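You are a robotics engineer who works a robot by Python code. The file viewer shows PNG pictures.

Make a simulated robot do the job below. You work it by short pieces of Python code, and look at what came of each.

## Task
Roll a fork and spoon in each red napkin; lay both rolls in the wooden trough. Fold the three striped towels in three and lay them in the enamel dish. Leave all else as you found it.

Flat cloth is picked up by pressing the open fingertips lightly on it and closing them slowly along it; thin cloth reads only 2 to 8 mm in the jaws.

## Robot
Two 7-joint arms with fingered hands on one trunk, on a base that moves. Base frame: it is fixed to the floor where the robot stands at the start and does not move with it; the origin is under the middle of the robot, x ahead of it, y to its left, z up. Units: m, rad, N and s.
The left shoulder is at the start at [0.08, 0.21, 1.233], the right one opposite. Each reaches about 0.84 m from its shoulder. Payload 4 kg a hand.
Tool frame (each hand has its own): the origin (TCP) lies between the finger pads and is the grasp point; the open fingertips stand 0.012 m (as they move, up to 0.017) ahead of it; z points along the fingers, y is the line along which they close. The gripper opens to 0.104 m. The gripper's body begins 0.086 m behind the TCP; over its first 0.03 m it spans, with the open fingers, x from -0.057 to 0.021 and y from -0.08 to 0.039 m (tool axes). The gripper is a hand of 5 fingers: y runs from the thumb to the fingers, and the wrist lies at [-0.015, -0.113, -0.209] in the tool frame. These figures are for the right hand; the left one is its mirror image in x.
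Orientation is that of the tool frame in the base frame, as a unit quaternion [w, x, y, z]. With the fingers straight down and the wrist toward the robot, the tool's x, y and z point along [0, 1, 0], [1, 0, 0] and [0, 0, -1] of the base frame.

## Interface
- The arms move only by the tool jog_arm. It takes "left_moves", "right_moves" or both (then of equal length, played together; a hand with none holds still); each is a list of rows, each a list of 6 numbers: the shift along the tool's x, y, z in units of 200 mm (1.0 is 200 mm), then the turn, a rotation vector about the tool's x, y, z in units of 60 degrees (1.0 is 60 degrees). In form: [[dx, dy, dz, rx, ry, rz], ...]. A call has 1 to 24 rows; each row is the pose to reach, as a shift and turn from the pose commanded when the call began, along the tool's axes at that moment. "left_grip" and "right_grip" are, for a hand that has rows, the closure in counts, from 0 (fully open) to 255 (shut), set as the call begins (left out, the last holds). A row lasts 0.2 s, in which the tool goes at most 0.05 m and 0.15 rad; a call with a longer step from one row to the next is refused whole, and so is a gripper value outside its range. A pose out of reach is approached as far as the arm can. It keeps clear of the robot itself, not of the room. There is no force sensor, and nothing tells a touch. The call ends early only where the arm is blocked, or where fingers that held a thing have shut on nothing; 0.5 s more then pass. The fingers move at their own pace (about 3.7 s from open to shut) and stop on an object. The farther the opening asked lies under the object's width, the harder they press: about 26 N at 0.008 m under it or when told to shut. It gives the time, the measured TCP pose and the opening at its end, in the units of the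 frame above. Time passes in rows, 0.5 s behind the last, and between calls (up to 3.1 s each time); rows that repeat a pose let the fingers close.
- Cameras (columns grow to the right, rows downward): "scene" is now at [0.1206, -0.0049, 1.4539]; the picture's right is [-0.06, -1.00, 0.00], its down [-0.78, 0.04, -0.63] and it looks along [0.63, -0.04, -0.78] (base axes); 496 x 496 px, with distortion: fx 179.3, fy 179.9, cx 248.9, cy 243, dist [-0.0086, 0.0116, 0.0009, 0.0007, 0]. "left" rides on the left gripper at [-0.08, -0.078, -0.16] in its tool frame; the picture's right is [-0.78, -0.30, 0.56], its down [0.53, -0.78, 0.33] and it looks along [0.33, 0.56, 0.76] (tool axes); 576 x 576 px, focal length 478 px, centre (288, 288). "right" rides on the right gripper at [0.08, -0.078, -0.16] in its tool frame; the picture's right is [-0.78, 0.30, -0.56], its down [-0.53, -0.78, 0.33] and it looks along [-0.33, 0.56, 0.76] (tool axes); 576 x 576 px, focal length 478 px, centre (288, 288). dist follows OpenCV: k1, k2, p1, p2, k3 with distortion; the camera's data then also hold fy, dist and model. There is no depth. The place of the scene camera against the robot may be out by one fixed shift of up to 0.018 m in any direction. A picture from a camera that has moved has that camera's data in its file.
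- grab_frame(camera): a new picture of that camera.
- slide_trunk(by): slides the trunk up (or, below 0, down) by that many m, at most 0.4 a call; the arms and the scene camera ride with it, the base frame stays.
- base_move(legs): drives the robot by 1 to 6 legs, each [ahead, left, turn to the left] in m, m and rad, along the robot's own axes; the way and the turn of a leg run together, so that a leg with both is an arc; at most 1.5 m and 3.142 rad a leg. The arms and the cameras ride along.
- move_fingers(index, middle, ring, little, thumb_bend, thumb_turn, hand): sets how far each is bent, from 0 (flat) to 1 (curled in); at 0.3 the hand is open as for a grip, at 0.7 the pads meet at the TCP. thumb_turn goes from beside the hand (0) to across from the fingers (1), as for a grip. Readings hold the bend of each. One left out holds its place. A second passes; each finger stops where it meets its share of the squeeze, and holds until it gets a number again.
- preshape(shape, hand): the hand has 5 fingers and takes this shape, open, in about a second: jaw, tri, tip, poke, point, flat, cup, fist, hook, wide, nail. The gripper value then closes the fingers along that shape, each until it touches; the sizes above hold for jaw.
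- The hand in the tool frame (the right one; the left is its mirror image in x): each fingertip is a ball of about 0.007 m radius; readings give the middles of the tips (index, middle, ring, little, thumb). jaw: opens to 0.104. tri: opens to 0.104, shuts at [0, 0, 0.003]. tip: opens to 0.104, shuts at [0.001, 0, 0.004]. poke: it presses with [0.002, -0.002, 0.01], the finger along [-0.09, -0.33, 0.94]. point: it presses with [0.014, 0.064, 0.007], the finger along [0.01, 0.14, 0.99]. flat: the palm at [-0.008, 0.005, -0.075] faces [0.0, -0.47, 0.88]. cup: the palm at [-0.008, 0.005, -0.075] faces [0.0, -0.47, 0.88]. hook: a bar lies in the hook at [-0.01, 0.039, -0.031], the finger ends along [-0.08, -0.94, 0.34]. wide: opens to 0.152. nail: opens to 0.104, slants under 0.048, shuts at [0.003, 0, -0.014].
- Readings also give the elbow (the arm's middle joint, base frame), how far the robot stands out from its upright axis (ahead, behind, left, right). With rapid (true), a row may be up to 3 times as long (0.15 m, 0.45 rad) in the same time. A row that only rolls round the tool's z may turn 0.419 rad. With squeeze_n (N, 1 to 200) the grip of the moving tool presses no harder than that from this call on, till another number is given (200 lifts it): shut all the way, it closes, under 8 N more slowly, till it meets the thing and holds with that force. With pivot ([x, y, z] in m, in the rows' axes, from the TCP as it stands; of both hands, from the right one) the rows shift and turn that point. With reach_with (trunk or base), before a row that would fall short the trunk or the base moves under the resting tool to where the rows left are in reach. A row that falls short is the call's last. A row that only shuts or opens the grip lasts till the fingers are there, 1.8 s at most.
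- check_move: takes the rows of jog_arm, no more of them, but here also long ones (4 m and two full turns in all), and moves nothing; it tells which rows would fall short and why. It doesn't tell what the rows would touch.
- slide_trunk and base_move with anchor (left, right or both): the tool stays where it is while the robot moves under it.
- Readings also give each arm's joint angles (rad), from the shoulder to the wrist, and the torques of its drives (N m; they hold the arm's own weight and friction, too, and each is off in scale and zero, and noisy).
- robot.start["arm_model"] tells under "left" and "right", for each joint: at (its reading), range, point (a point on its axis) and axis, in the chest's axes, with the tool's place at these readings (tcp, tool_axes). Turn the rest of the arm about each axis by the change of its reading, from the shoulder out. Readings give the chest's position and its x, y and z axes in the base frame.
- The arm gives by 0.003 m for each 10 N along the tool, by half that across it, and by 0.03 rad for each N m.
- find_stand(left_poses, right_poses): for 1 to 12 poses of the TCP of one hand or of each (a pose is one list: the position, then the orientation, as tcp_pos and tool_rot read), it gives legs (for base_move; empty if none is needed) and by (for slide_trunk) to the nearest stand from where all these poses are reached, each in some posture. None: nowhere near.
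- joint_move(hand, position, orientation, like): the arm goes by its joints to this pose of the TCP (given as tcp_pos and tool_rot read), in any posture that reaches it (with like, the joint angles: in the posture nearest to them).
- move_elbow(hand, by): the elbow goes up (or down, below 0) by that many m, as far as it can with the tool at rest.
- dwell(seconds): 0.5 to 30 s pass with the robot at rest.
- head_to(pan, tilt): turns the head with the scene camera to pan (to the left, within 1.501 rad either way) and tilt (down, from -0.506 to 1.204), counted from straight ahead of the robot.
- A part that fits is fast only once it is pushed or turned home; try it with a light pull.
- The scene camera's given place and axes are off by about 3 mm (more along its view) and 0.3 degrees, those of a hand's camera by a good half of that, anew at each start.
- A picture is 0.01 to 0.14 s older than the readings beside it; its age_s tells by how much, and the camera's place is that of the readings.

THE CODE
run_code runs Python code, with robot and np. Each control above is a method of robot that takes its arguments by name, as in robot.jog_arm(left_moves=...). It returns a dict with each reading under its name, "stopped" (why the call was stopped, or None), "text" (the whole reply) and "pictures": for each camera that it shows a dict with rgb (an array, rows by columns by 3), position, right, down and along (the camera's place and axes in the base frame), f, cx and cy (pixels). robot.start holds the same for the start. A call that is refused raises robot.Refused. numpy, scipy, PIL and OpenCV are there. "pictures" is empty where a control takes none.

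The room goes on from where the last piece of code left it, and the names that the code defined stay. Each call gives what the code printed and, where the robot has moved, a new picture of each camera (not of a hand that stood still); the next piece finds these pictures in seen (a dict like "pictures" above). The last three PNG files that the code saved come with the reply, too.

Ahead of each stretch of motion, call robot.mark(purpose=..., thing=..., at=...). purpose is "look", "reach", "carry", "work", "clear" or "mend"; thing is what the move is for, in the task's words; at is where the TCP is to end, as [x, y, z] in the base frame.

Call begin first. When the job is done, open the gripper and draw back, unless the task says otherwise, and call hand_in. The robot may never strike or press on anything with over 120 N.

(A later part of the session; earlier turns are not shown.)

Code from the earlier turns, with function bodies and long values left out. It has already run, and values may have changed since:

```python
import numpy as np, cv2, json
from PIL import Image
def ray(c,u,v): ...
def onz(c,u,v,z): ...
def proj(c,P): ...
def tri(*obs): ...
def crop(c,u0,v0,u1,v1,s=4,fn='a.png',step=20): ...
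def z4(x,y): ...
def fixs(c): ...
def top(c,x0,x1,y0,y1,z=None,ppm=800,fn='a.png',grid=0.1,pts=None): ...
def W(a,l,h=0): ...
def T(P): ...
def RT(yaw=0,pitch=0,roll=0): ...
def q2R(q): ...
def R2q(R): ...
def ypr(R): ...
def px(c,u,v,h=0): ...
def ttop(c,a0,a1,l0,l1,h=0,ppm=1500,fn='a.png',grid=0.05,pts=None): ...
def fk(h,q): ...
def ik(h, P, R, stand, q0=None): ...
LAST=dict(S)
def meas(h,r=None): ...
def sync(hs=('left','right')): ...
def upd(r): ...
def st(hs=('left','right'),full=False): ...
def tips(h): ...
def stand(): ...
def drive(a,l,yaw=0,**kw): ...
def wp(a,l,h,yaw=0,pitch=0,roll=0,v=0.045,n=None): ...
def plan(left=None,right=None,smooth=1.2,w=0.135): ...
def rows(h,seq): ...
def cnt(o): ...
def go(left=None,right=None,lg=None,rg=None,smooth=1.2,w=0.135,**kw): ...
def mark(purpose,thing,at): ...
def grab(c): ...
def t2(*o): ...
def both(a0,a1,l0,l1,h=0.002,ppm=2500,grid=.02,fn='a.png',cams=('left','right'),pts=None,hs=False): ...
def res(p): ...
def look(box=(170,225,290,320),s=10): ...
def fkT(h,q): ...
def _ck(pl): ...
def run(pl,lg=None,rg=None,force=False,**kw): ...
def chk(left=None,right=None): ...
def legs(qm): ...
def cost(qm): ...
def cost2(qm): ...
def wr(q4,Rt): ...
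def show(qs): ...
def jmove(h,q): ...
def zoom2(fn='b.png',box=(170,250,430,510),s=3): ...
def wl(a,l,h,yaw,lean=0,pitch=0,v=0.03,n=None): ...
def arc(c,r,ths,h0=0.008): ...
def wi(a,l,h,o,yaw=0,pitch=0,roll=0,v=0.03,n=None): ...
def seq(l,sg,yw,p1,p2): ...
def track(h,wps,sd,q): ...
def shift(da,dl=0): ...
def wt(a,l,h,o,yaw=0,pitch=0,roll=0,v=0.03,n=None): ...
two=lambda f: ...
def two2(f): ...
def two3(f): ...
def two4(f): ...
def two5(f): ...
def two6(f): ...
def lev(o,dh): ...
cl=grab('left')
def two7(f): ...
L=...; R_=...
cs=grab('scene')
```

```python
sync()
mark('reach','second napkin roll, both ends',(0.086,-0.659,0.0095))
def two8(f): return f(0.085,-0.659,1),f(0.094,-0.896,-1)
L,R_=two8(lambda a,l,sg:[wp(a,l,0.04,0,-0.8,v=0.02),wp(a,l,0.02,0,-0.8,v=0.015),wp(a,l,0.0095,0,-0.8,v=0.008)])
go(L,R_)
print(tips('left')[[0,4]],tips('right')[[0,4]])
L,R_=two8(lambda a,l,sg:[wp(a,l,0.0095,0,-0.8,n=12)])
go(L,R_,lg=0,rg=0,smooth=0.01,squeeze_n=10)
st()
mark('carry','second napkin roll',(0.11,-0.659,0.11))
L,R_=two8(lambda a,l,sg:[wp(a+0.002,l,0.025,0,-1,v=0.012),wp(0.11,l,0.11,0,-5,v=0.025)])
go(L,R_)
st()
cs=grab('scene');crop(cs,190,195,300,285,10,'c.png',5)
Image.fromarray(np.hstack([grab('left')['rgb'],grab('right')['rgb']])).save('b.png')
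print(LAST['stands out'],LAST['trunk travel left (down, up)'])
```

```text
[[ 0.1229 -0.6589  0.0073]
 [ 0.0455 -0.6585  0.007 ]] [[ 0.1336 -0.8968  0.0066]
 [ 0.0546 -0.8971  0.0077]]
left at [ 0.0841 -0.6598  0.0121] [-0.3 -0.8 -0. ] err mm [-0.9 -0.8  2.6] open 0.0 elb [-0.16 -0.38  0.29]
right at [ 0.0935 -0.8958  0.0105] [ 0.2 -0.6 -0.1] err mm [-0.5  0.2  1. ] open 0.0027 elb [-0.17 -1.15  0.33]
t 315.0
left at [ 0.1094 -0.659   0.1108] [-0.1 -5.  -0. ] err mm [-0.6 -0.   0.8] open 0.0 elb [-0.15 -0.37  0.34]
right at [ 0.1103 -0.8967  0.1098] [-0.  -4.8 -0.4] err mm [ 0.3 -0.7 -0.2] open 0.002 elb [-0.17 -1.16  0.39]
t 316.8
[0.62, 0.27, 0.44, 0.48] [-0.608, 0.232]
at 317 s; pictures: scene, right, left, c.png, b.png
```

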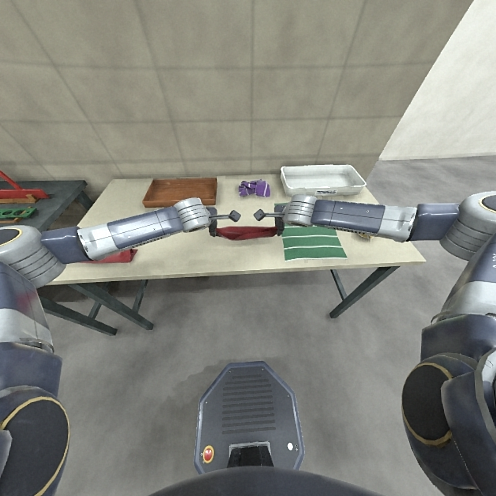

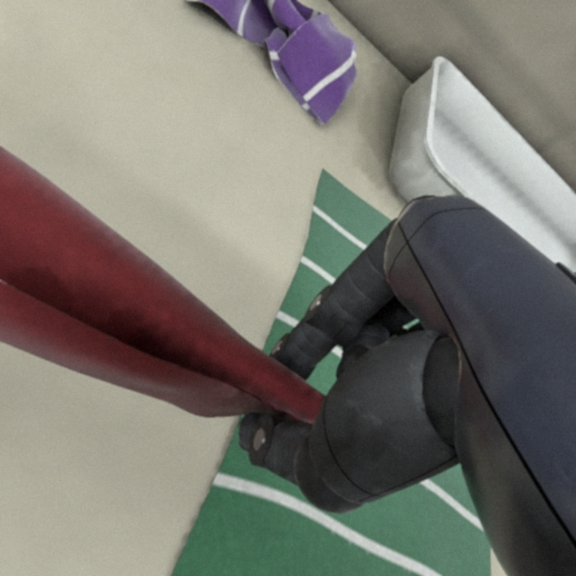

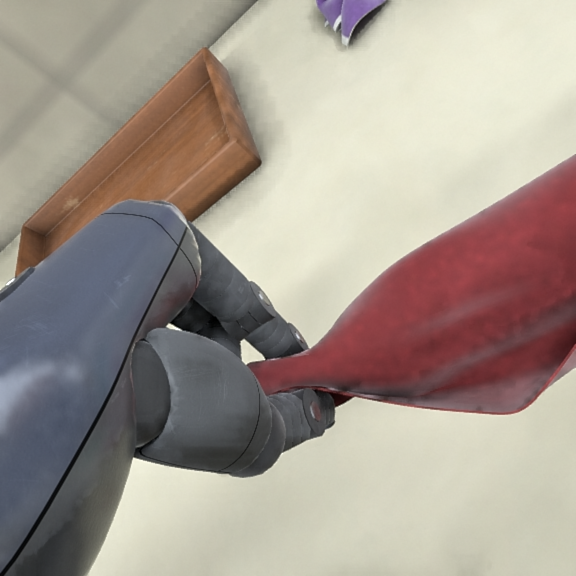

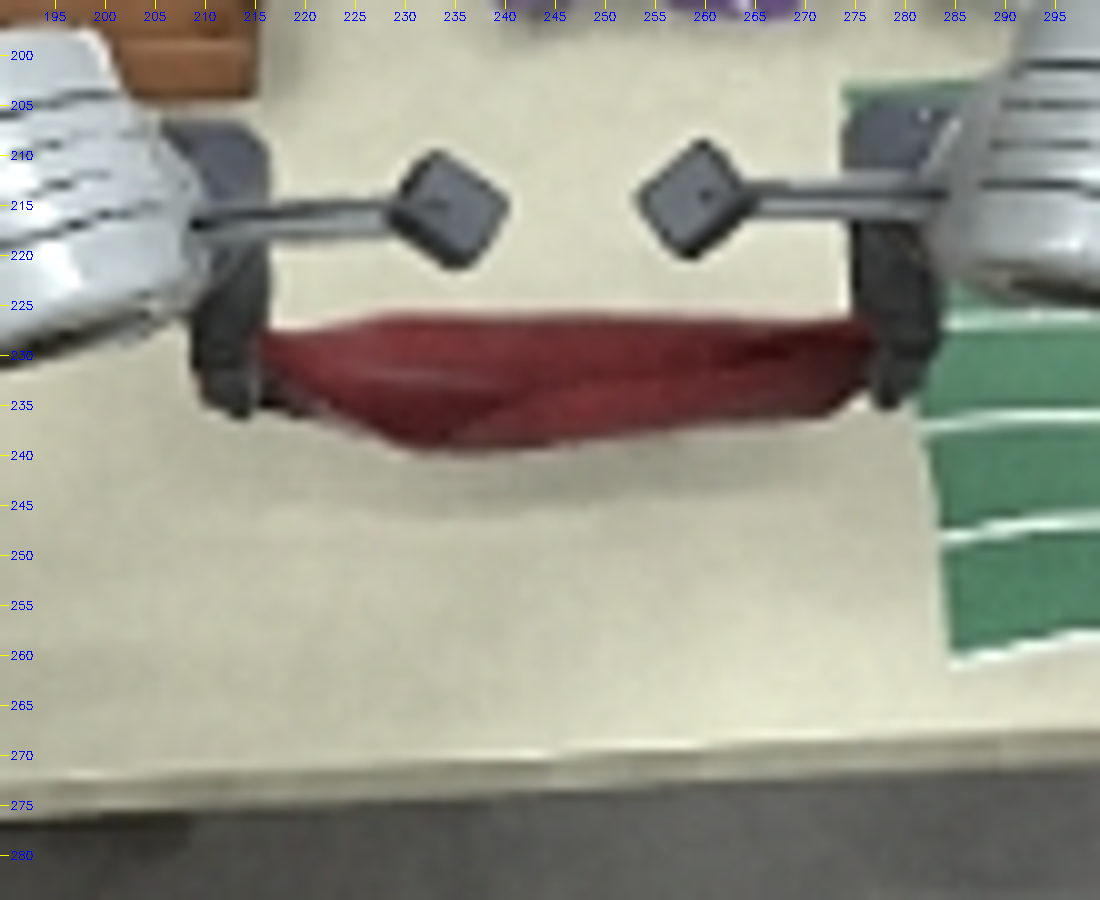

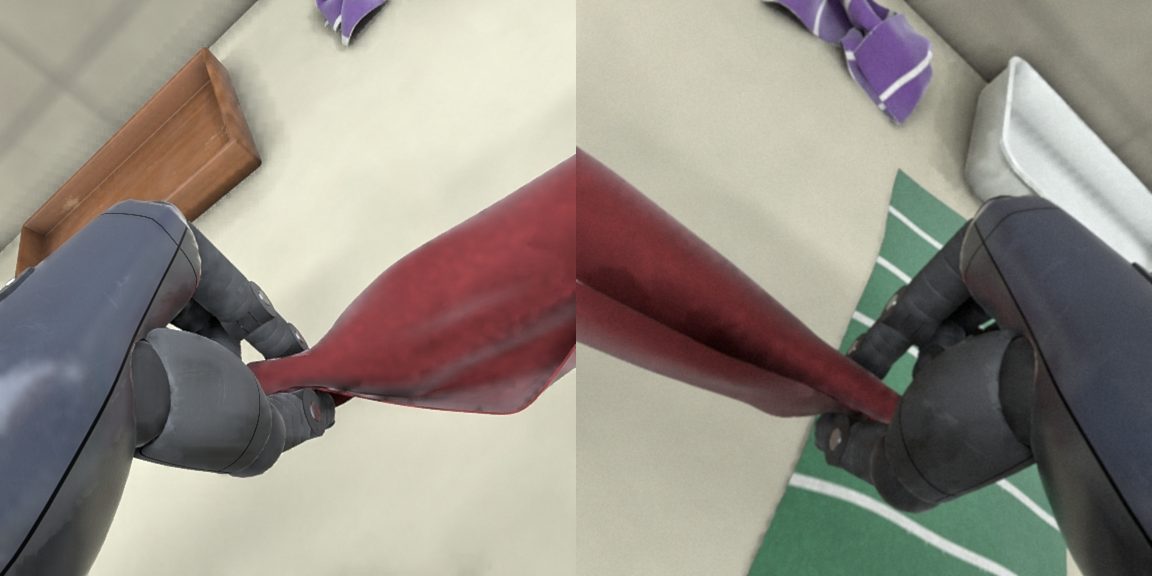

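```python
mark('carry','second napkin roll',(0.397,-0.33,0.11))
r=drive(-0.19,-0.424)
print(r['stopped']);st()
cs=grab('scene');Image.fromarray(cs['rgb']).resize((992,992),Image.LANCZOS).save('c.png')
both(0.32,0.68,-0.66,-0.23,0.045,1500,0.02,'a.png',hs=True)
Image.fromarray(np.hstack([grab('left')['rgb'],grab('right')['rgb']])).save('b.png')
```

```text
stand [-0.1856 -0.429   1.2339  0.8021]
None
left at [ 0.4008 -0.3285  0.1101] [ 0.6 -4.9 -0.1] err mm [0. 0. 0.] open 0.0 elb [ 0.13 -0.05  0.34]
right at [ 0.4042 -0.5652  0.1091] [ 0.6 -4.8 -0.1] err mm [0. 0. 0.] open 0.002 elb [ 0.13 -0.83  0.39]
t 324.4
at 325 s; pictures: scene, right, left, c.png, a.png, b.png
```

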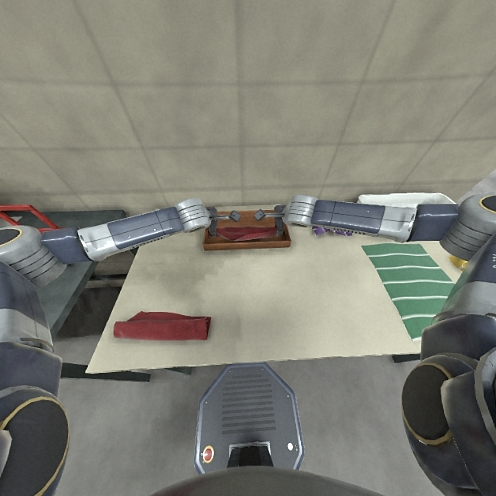

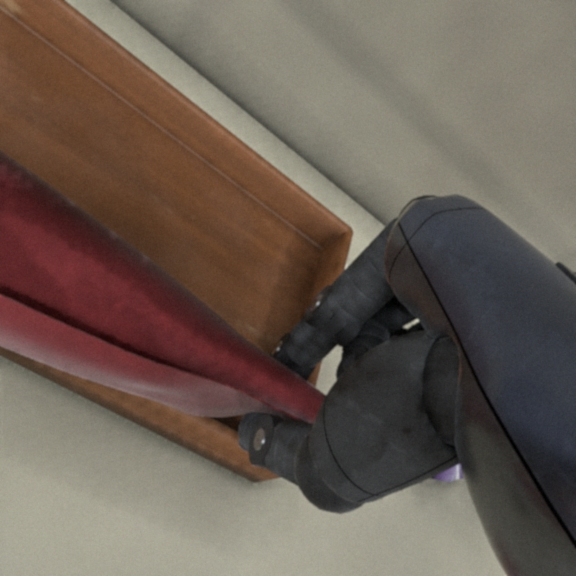

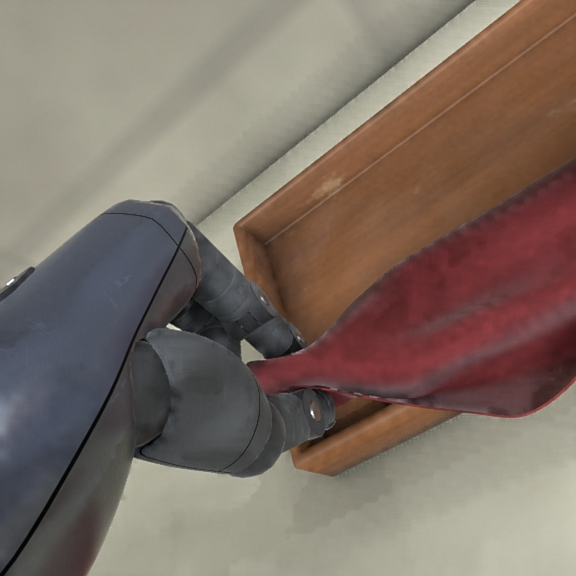

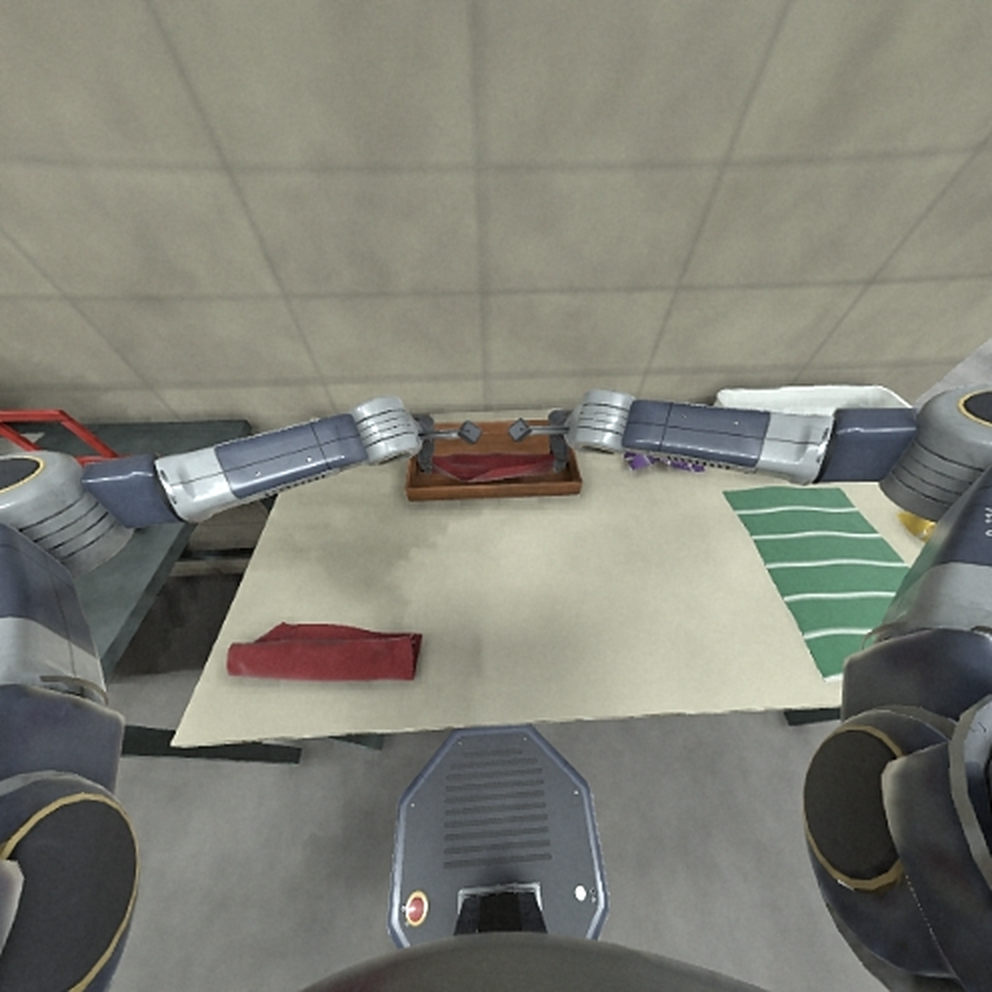

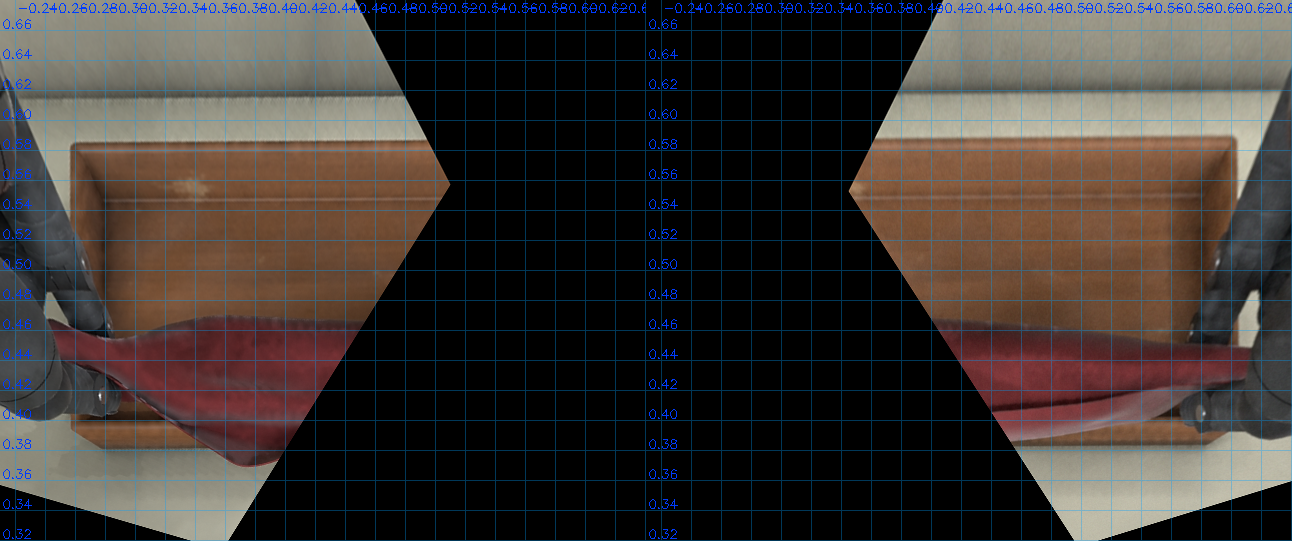

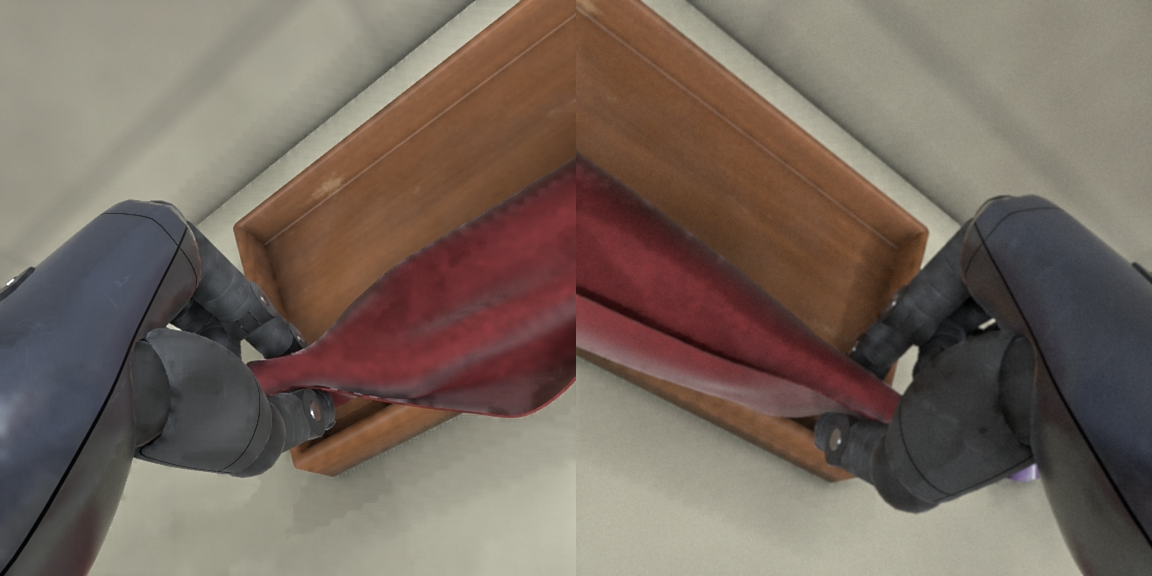

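```python
cl=grab('left');cr=grab('right')
for h in (0.004,0.008,0.012,0.016): print(h,px(cl,267,242,h),px(cr,321,248,h))
print('rim',[px(cl,234,227,h) for h in (0.04,0.045,0.05)],[px(cr,352,231,h) for h in (0.04,0.045,0.05)])
print(t2((cl,234,227),(cs,208,210.5)))
def two9(f): return f(-0.332,1),f(-0.569,-1)
L,R_=two9(lambda l,sg:[wp(0.47,l,0.105,-3*sg,-15),wp(0.535,l,0.075,-5*sg,-28),wp(0.53,l,0.024,-5*sg,-35),wp(0.525,l,0.024,-5*sg,-8)])
chk(L,R_)
```

```text
0.004 [ 0.5908 -0.281   0.004 ] [ 0.5952 -0.6231  0.004 ]
0.008 [ 0.5865 -0.283   0.008 ] [ 0.5908 -0.621   0.008 ]
0.012 [ 0.5822 -0.285   0.012 ] [ 0.5864 -0.6188  0.012 ]
0.016 [ 0.5779 -0.2869  0.016 ] [ 0.582  -0.6167  0.016 ]
rim [array([ 0.5884, -0.2751,  0.04  ]), array([ 0.5822, -0.2781,  0.045 ]), array([ 0.576 , -0.2811,  0.05  ])] [array([ 0.5933, -0.626 ,  0.04  ]), array([ 0.587 , -0.6228,  0.045 ]), array([ 0.5807, -0.6197,  0.05  ])]
(array([ 0.5854, -0.2783,  0.047 ]), [0.0037, 0.0037])
10 rows: every row is in reach
at 325 s; pictures: scene
```

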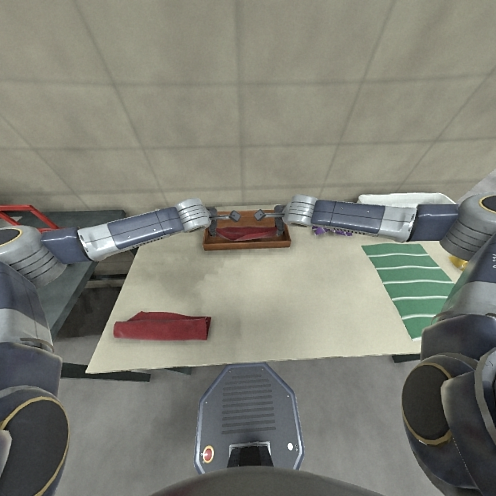

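```python
print(px(cl,332,476,0),[px(cl,295,466,h) for h in (0.035,0.04,0.045)])
mark('carry','second napkin roll',(0.527,-0.332,0.026))
L,R_=two9(lambda l,sg:[wp(0.47,l,0.105,-3*sg,-15,v=0.04),wp(0.528,l,0.078,-5*sg,-28,v=0.03),wp(0.534,l,0.045,-5*sg,-35,v=0.018),wp(0.527,l,0.026,-5*sg,-35,v=0.012)])
go(L,R_)
st()
cs=grab('scene');crop(cs,190,190,310,260,10,'c.png',5)
Image.fromarray(np.hstack([grab('left')['rgb'],grab('right')['rgb']])).save('b.png')
```

```text
[ 0.3961 -0.274   0.    ] [array([ 0.3984, -0.2717,  0.035 ]), array([ 0.3965, -0.2747,  0.04  ]), array([ 0.3945, -0.2777,  0.045 ])]
left at [ 0.5268 -0.3325  0.0267] [ -5.1 -35.   -0.1] err mm [-0.2 -0.5  0.7] open 0.0 elb [ 0.11 -0.09  0.22]
right at [ 0.5266 -0.5691  0.0291] [  5.2 -35.2   0.1] err mm [-0.4 -0.1  3.1] open 0.0027 elb [ 0.1  -0.79  0.23]
t 327.1
at 329 s; pictures: scene, right, left, c.png, b.png
```

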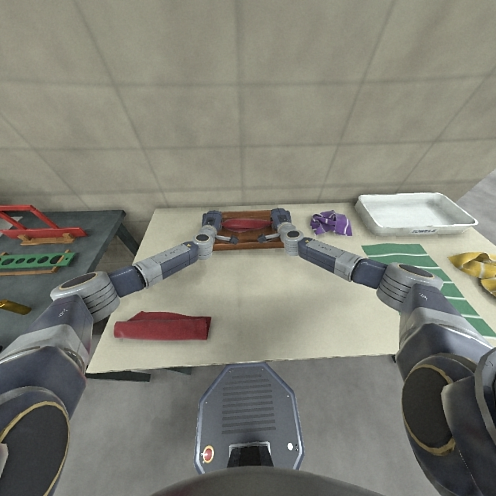

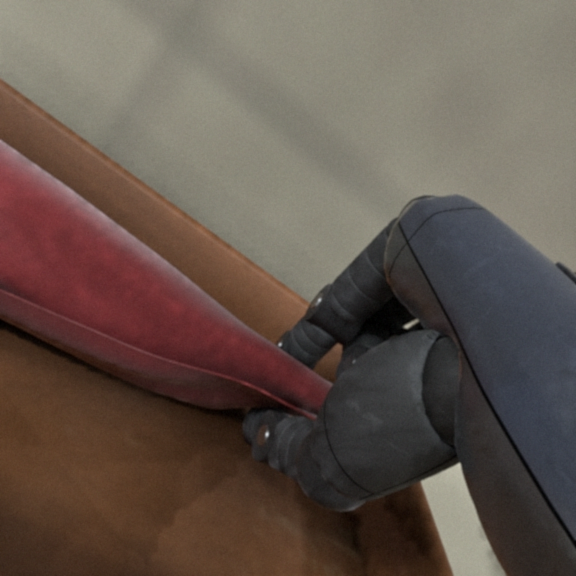

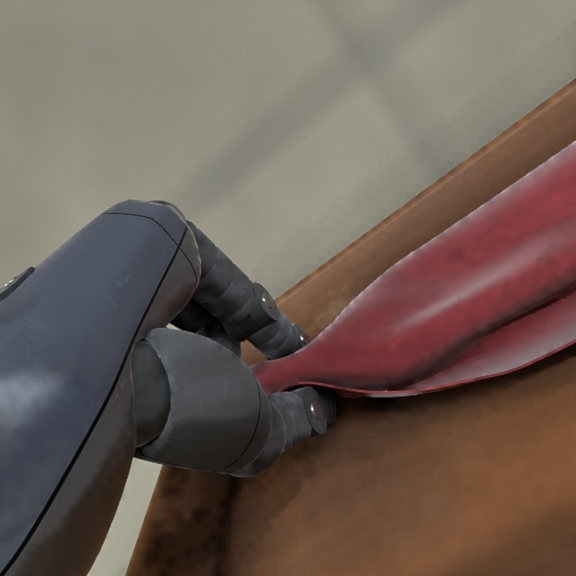

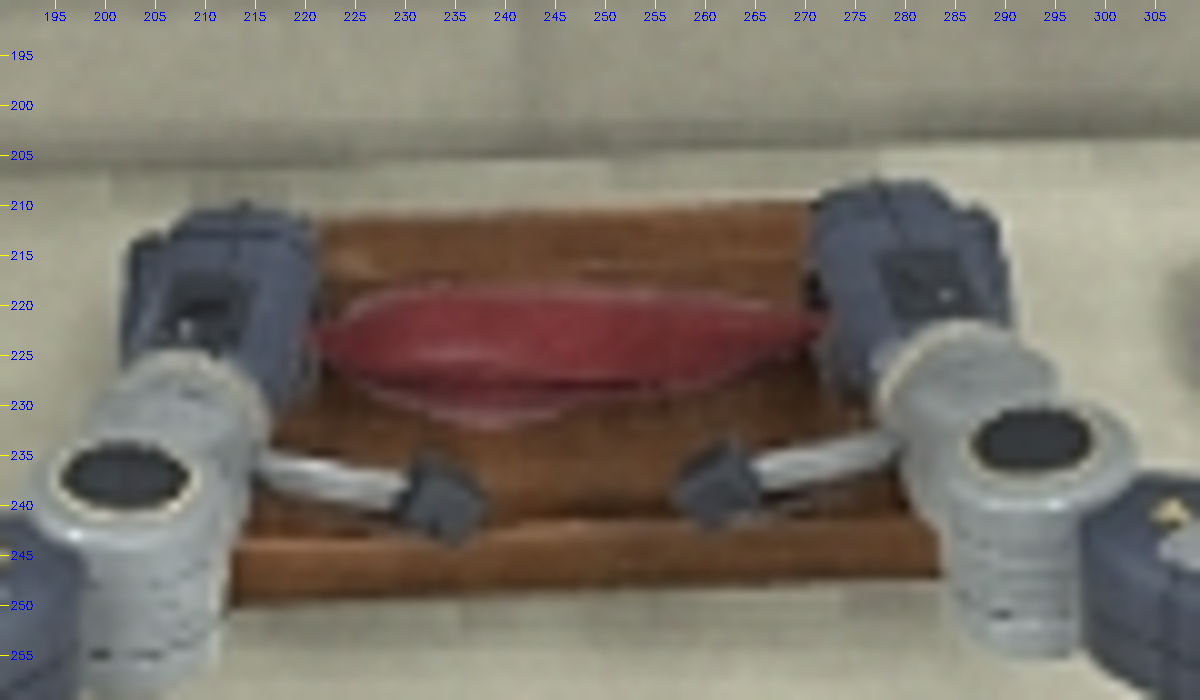

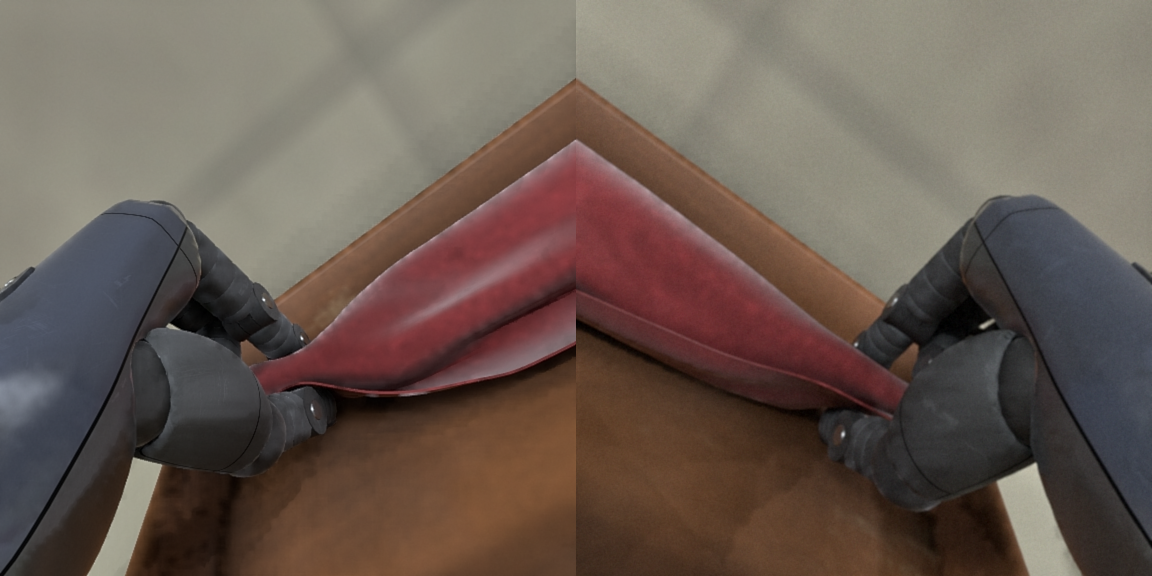

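```python
mark('clear','second napkin roll',(0.515,-0.332,0.075))
L,R_=two9(lambda l,sg:[wp(0.526,l,0.031,-5*sg,-28,n=2),wp(0.520,l,0.032,-5*sg,-16,n=3),wp(0.517,l,0.034,-4*sg,-8,n=3),wp(0.515,l,0.075,-3*sg,-3,n=3)])
go(L,R_,lg=0.056,rg=0.056,smooth=0.7)
st()
cs=grab('scene');crop(cs,190,190,310,260,10,'c.png',5)
both(0.38,0.62,-0.64,-0.26,0.02,1700,0.02,'a.png',hs=True)
```

```text
left at [ 0.5151 -0.3318  0.0755] [-3.2 -3.  -0. ] err mm [0.1 0.2 0.5] open 0.0578 elb [ 0.17 -0.11  0.34]
right at [ 0.5147 -0.5692  0.075 ] [ 3.2 -3.2  0.1] err mm [-0.3 -0.2  0. ] open 0.0568 elb [ 0.17 -0.77  0.38]
t 334.1
at 334 s; pictures: scene, right, left, c.png, a.png
```

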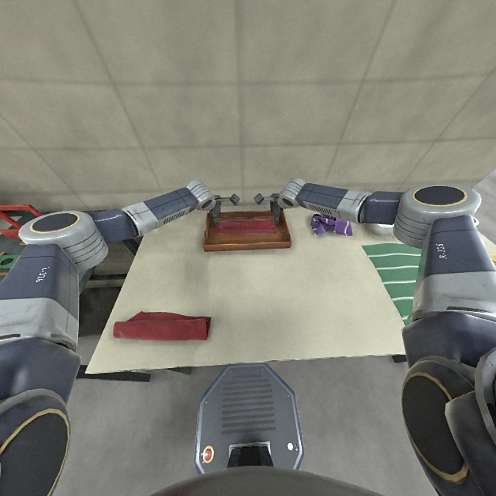

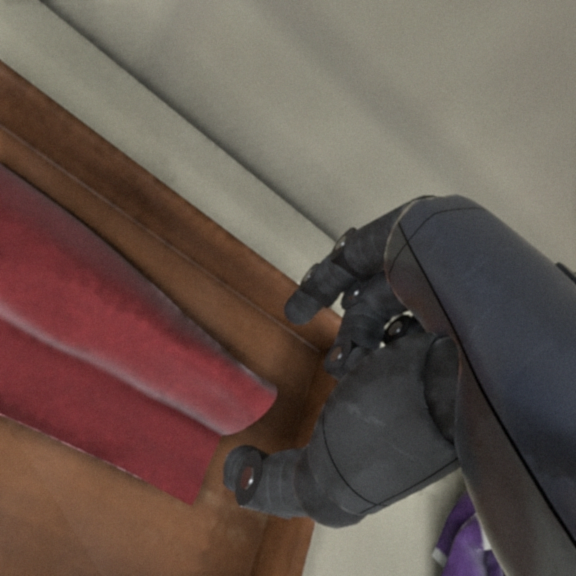

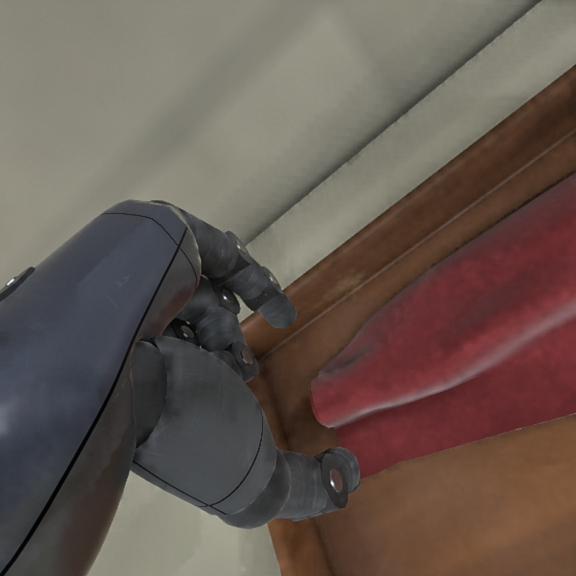

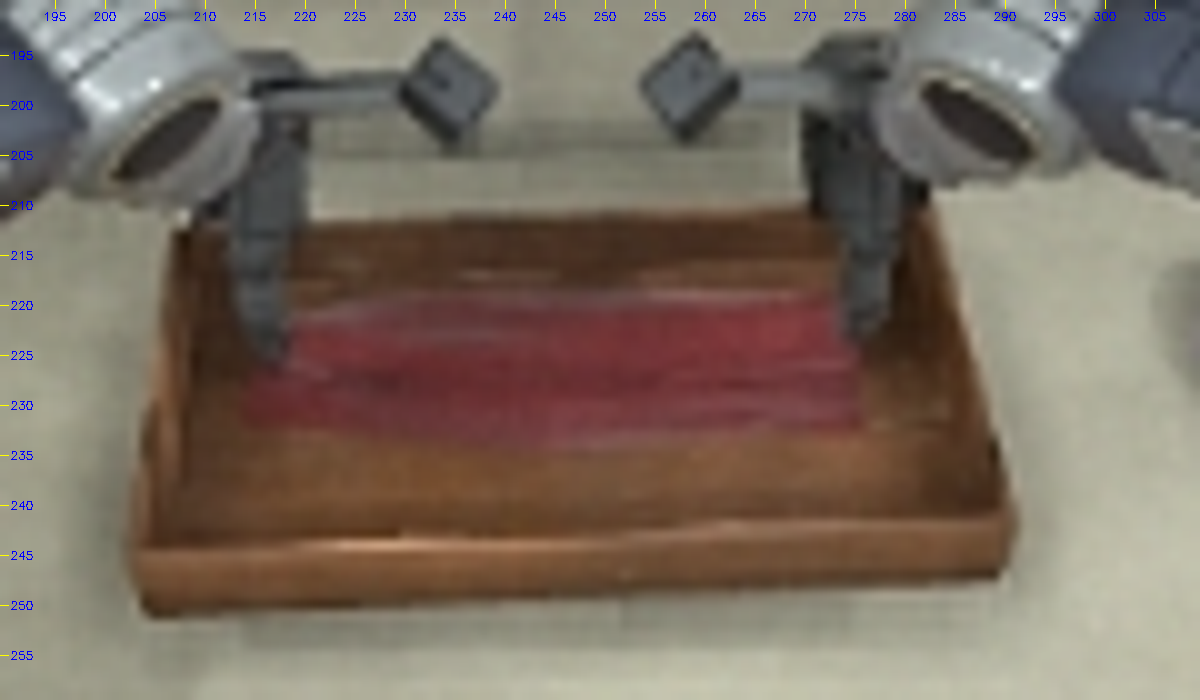

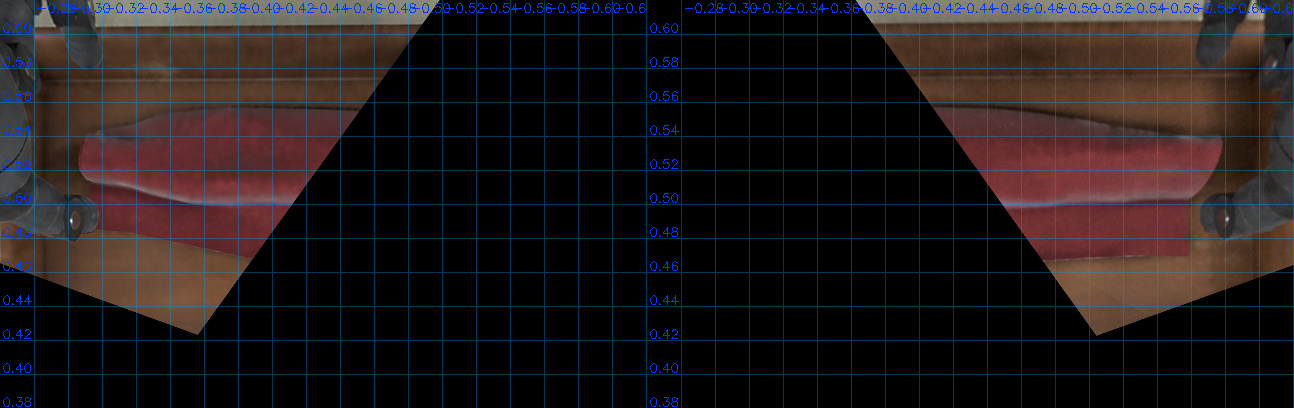

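```python
sync()
mark('reach','second napkin roll, both ends',(0.526,-0.331,0.0255))
def two10(f): return f(0.526,-0.331,1),f(0.522,-0.567,-1)
L,R_=two10(lambda a,l,sg:[wp(a,l,0.055,0,-2,v=0.02),wp(a,l,0.0255,0,-2,v=0.012)])
L2,R2=two10(lambda a,l,sg:[wp(a,l,0.0255,0,-2),wp(0.546,l,0.085,0,-3),wp(0.545,l,0.065,0,-3),wp(0.512,l,0.03,0,-10)])
chk(L2,R2)
go(L,R_,lg=0.048,rg=0.05)
st();print(tips('left')[[0,4]],tips('right')[[0,4]])
both(0.42,0.6,-0.64,-0.26,0.02,1700,0.02,'a.png',hs=True)
```

```text
6 rows: every row is in reach
left at [ 0.5265 -0.3312  0.0254] [-0.1 -2.   0.1] err mm [ 0.5 -0.2 -0.1] open 0.0465 elb [ 0.17 -0.14  0.32]
right at [ 0.5227 -0.567   0.0251] [-0.2 -2.  -0. ] err mm [ 0.7 -0.  -0.4] open 0.05 elb [ 0.18 -0.75  0.35]
t 335.6
[[ 0.5584 -0.3319  0.0226]
 [ 0.4949 -0.3309  0.0215]] [[ 0.5552 -0.5667  0.0226]
 [ 0.4884 -0.5668  0.0205]]
at 336 s; pictures: scene, right, left, a.png
```

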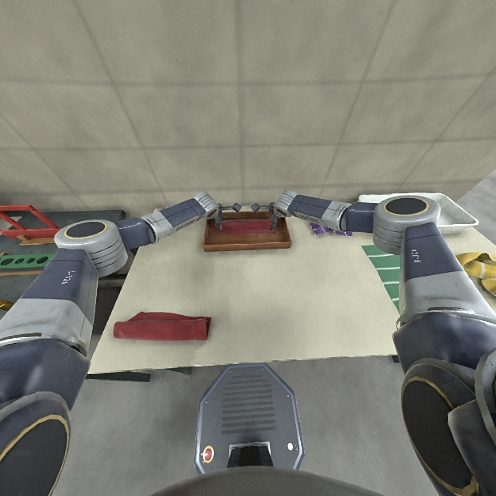

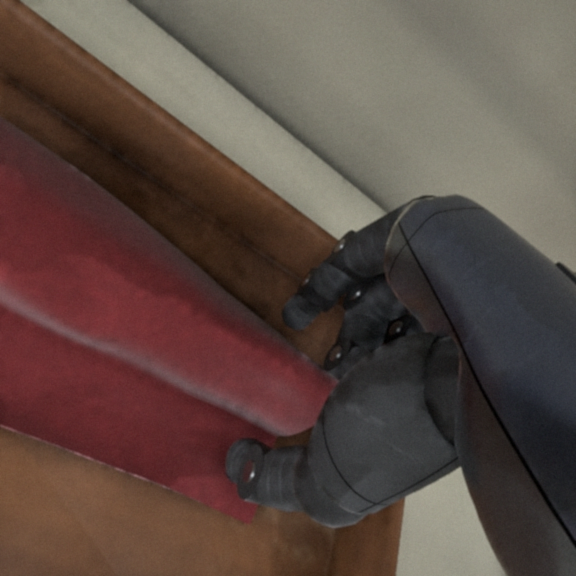

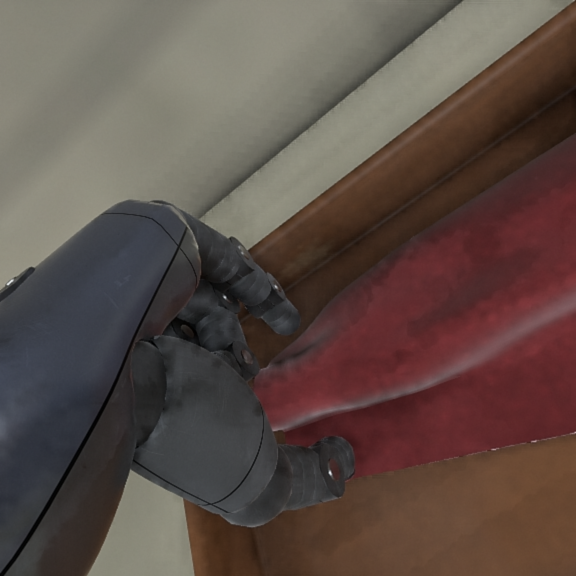

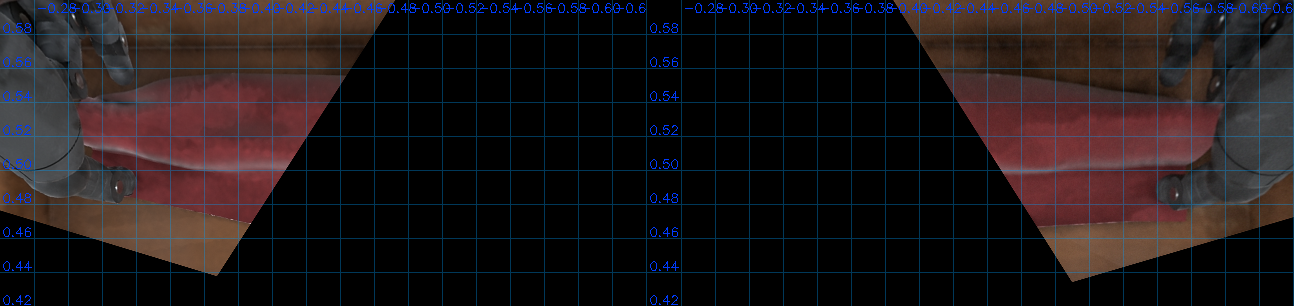

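```python
L,R_=two10(lambda a,l,sg:[wp(a,l,0.0245,0,-2,n=10)])
go(L,R_,lg=0,rg=0,smooth=0.01,squeeze_n=10)
st()
mark('work','second napkin roll, seam under',(0.546,-0.331,0.08))
L,R_=two10(lambda a,l,sg:[wp(a+0.003,l,0.04,0,-2,v=0.012),wp(0.546,l,0.08,0,-5,v=0.02)])
go(L,R_)
st()
cs=grab('scene');crop(cs,190,190,310,260,10,'c.png',5)
Image.fromarray(np.hstack([grab('left')['rgb'],grab('right')['rgb']])).save('b.png')
```

```text
left at [ 0.5266 -0.331   0.025 ] [-0.1 -2.1  0. ] err mm [ 0.6 -0.   0.5] open 0.0 elb [ 0.17 -0.14  0.32]
right at [ 0.5224 -0.5668  0.025 ] [-0.2 -2.1  0. ] err mm [0.4 0.2 0.5] open 0.0 elb [ 0.18 -0.75  0.35]
t 340.1
left at [ 0.5459 -0.3313  0.0805] [-0.  -5.  -0.1] err mm [-0.1 -0.3  0.5] open 0.0 elb [ 0.18 -0.14  0.34]
right at [ 0.5471 -0.567   0.08  ] [-0.2 -4.9 -0.1] err mm [ 1.1 -0.   0. ] open 0.0 elb [ 0.18 -0.75  0.37]
t 341.7
at 342 s; pictures: scene, right, left, c.png, b.png
```

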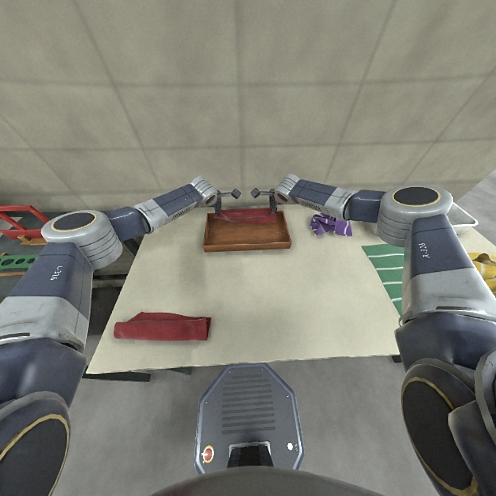

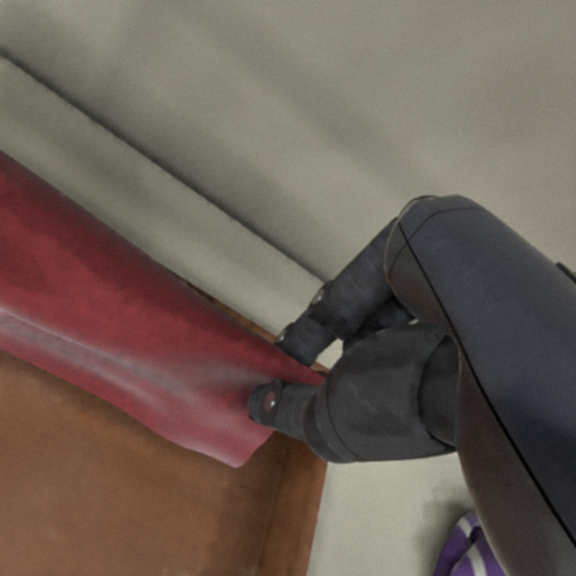

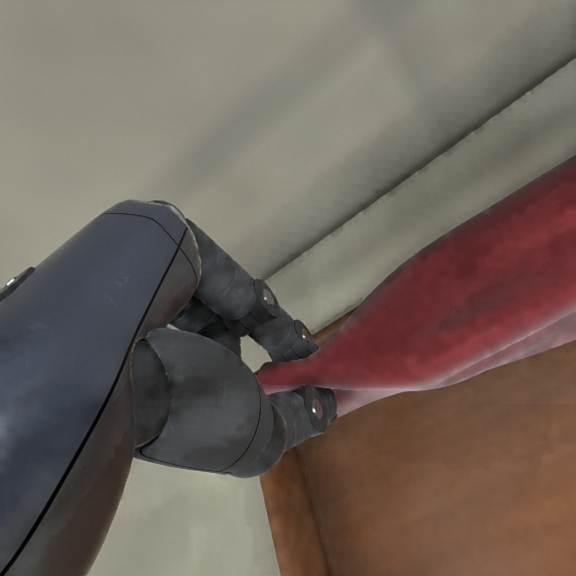

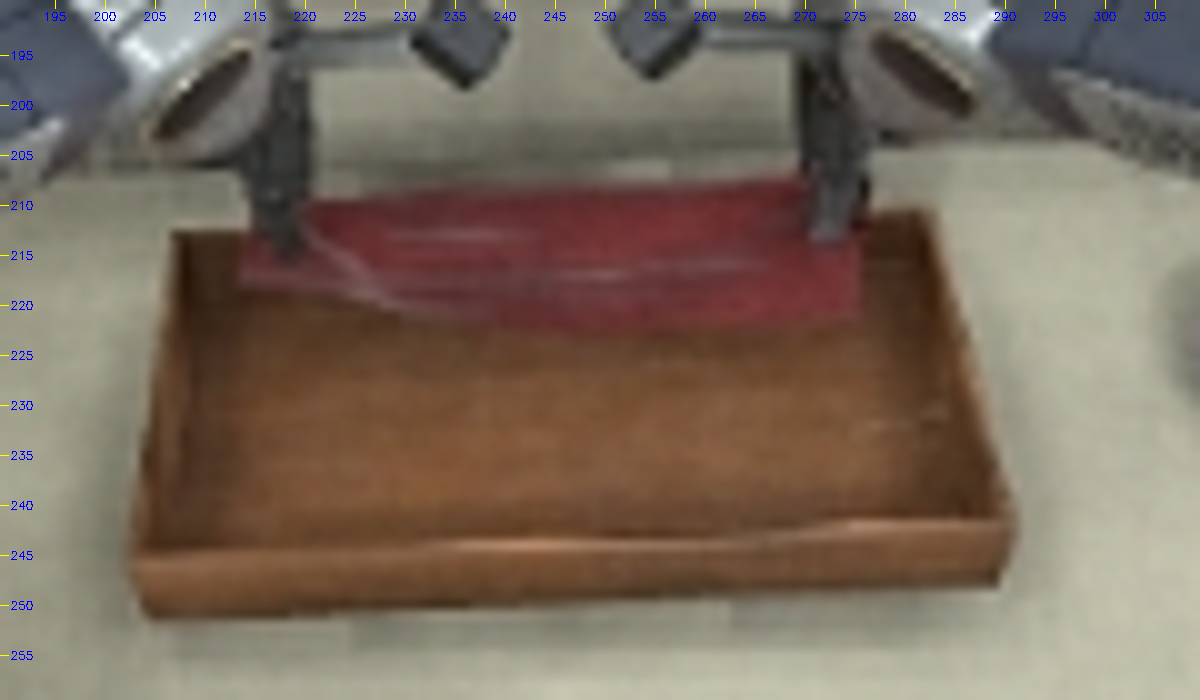

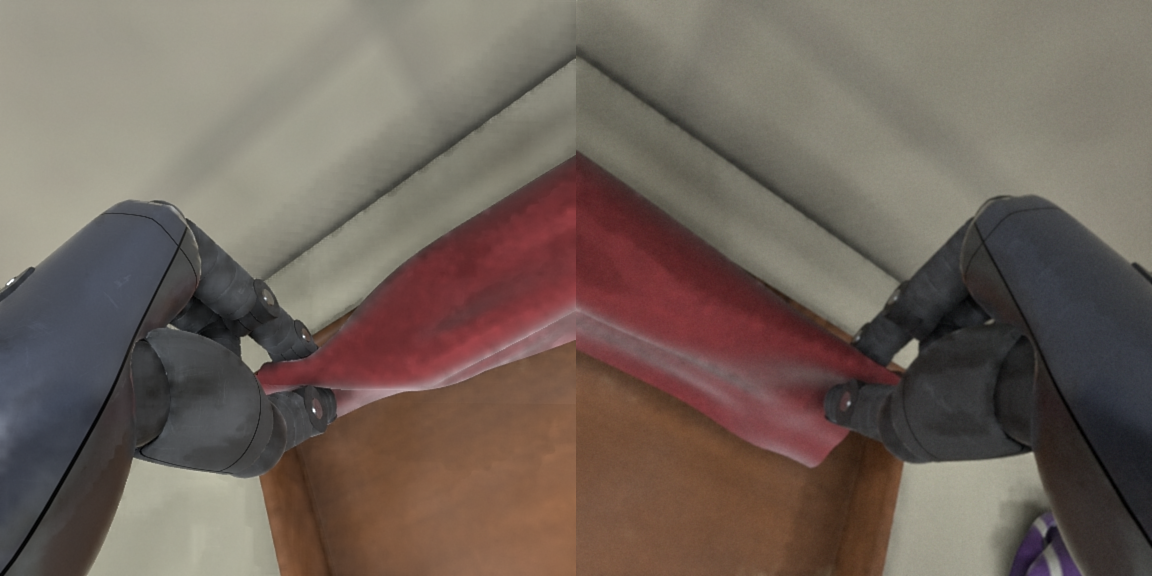

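```python
cl=grab('left');cr=grab('right')
print(t2((cr,238,467),(cs,275.5,221.5)))
for h in (0.02,0.03,0.04,0.05): print(h,px(cr,238,467,h),px(cr,0,350,h),px(cl,576,341,h),px(cs,248,223,h),px(cs,213.5,218,h))
```

```text
(array([ 0.5241, -0.5852,  0.0311]), [0.0006, 0.0006])
0.02 [ 0.5282 -0.5914  0.02  ] [ 0.5276 -0.4746  0.02  ] [ 0.5302 -0.4263  0.02  ] [ 0.5309 -0.4607  0.02  ] [ 0.5711 -0.3006  0.02  ]
0.03 [ 0.5248 -0.5864  0.03  ] [ 0.5242 -0.4751  0.03  ] [ 0.5267 -0.4255  0.03  ] [ 0.5208 -0.4603  0.03  ] [ 0.5604 -0.303   0.03  ]
0.04 [ 0.5214 -0.5814  0.04  ] [ 0.5209 -0.4756  0.04  ] [ 0.5232 -0.4248  0.04  ] [ 0.5108 -0.4599  0.04  ] [ 0.5497 -0.3053  0.04  ]
0.05 [ 0.518  -0.5764  0.05  ] [ 0.5175 -0.4761  0.05  ] [ 0.5196 -0.4241  0.05  ] [ 0.5008 -0.4595  0.05  ] [ 0.539  -0.3077  0.05  ]
at 342 s; pictures: none, as the robot has not moved
```

```python
mark('carry','second napkin roll',(0.515,-0.331,0.029))
L,R_=two10(lambda a,l,sg:[wp(0.552,l,0.064,0,-18,v=0.015),wp(0.540,l,0.054,0,-22,v=0.012),wp(0.524,l,0.041,0,-20,v=0.012),wp(0.514,l,0.029,0,-12,v=0.012)])
go(L,R_)
st()
cs=grab('scene');crop(cs,190,190,310,260,10,'c.png',5)
Image.fromarray(np.hstack([grab('left')['rgb'],grab('right')['rgb']])).save('b.png')
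```

```text
left at [ 0.5142 -0.3308  0.0295] [  0.1 -12.1   0.3] err mm [0.2 0.2 0.5] open 0.0 elb [ 0.16 -0.11  0.31]
right at [ 0.5146 -0.5672  0.0293] [ -0.3 -11.9  -0. ] err mm [ 0.6 -0.2  0.3] open 0.0 elb [ 0.17 -0.77  0.36]
t 343.9
at 344 s; pictures: scene, right, left, c.png, b.png
```

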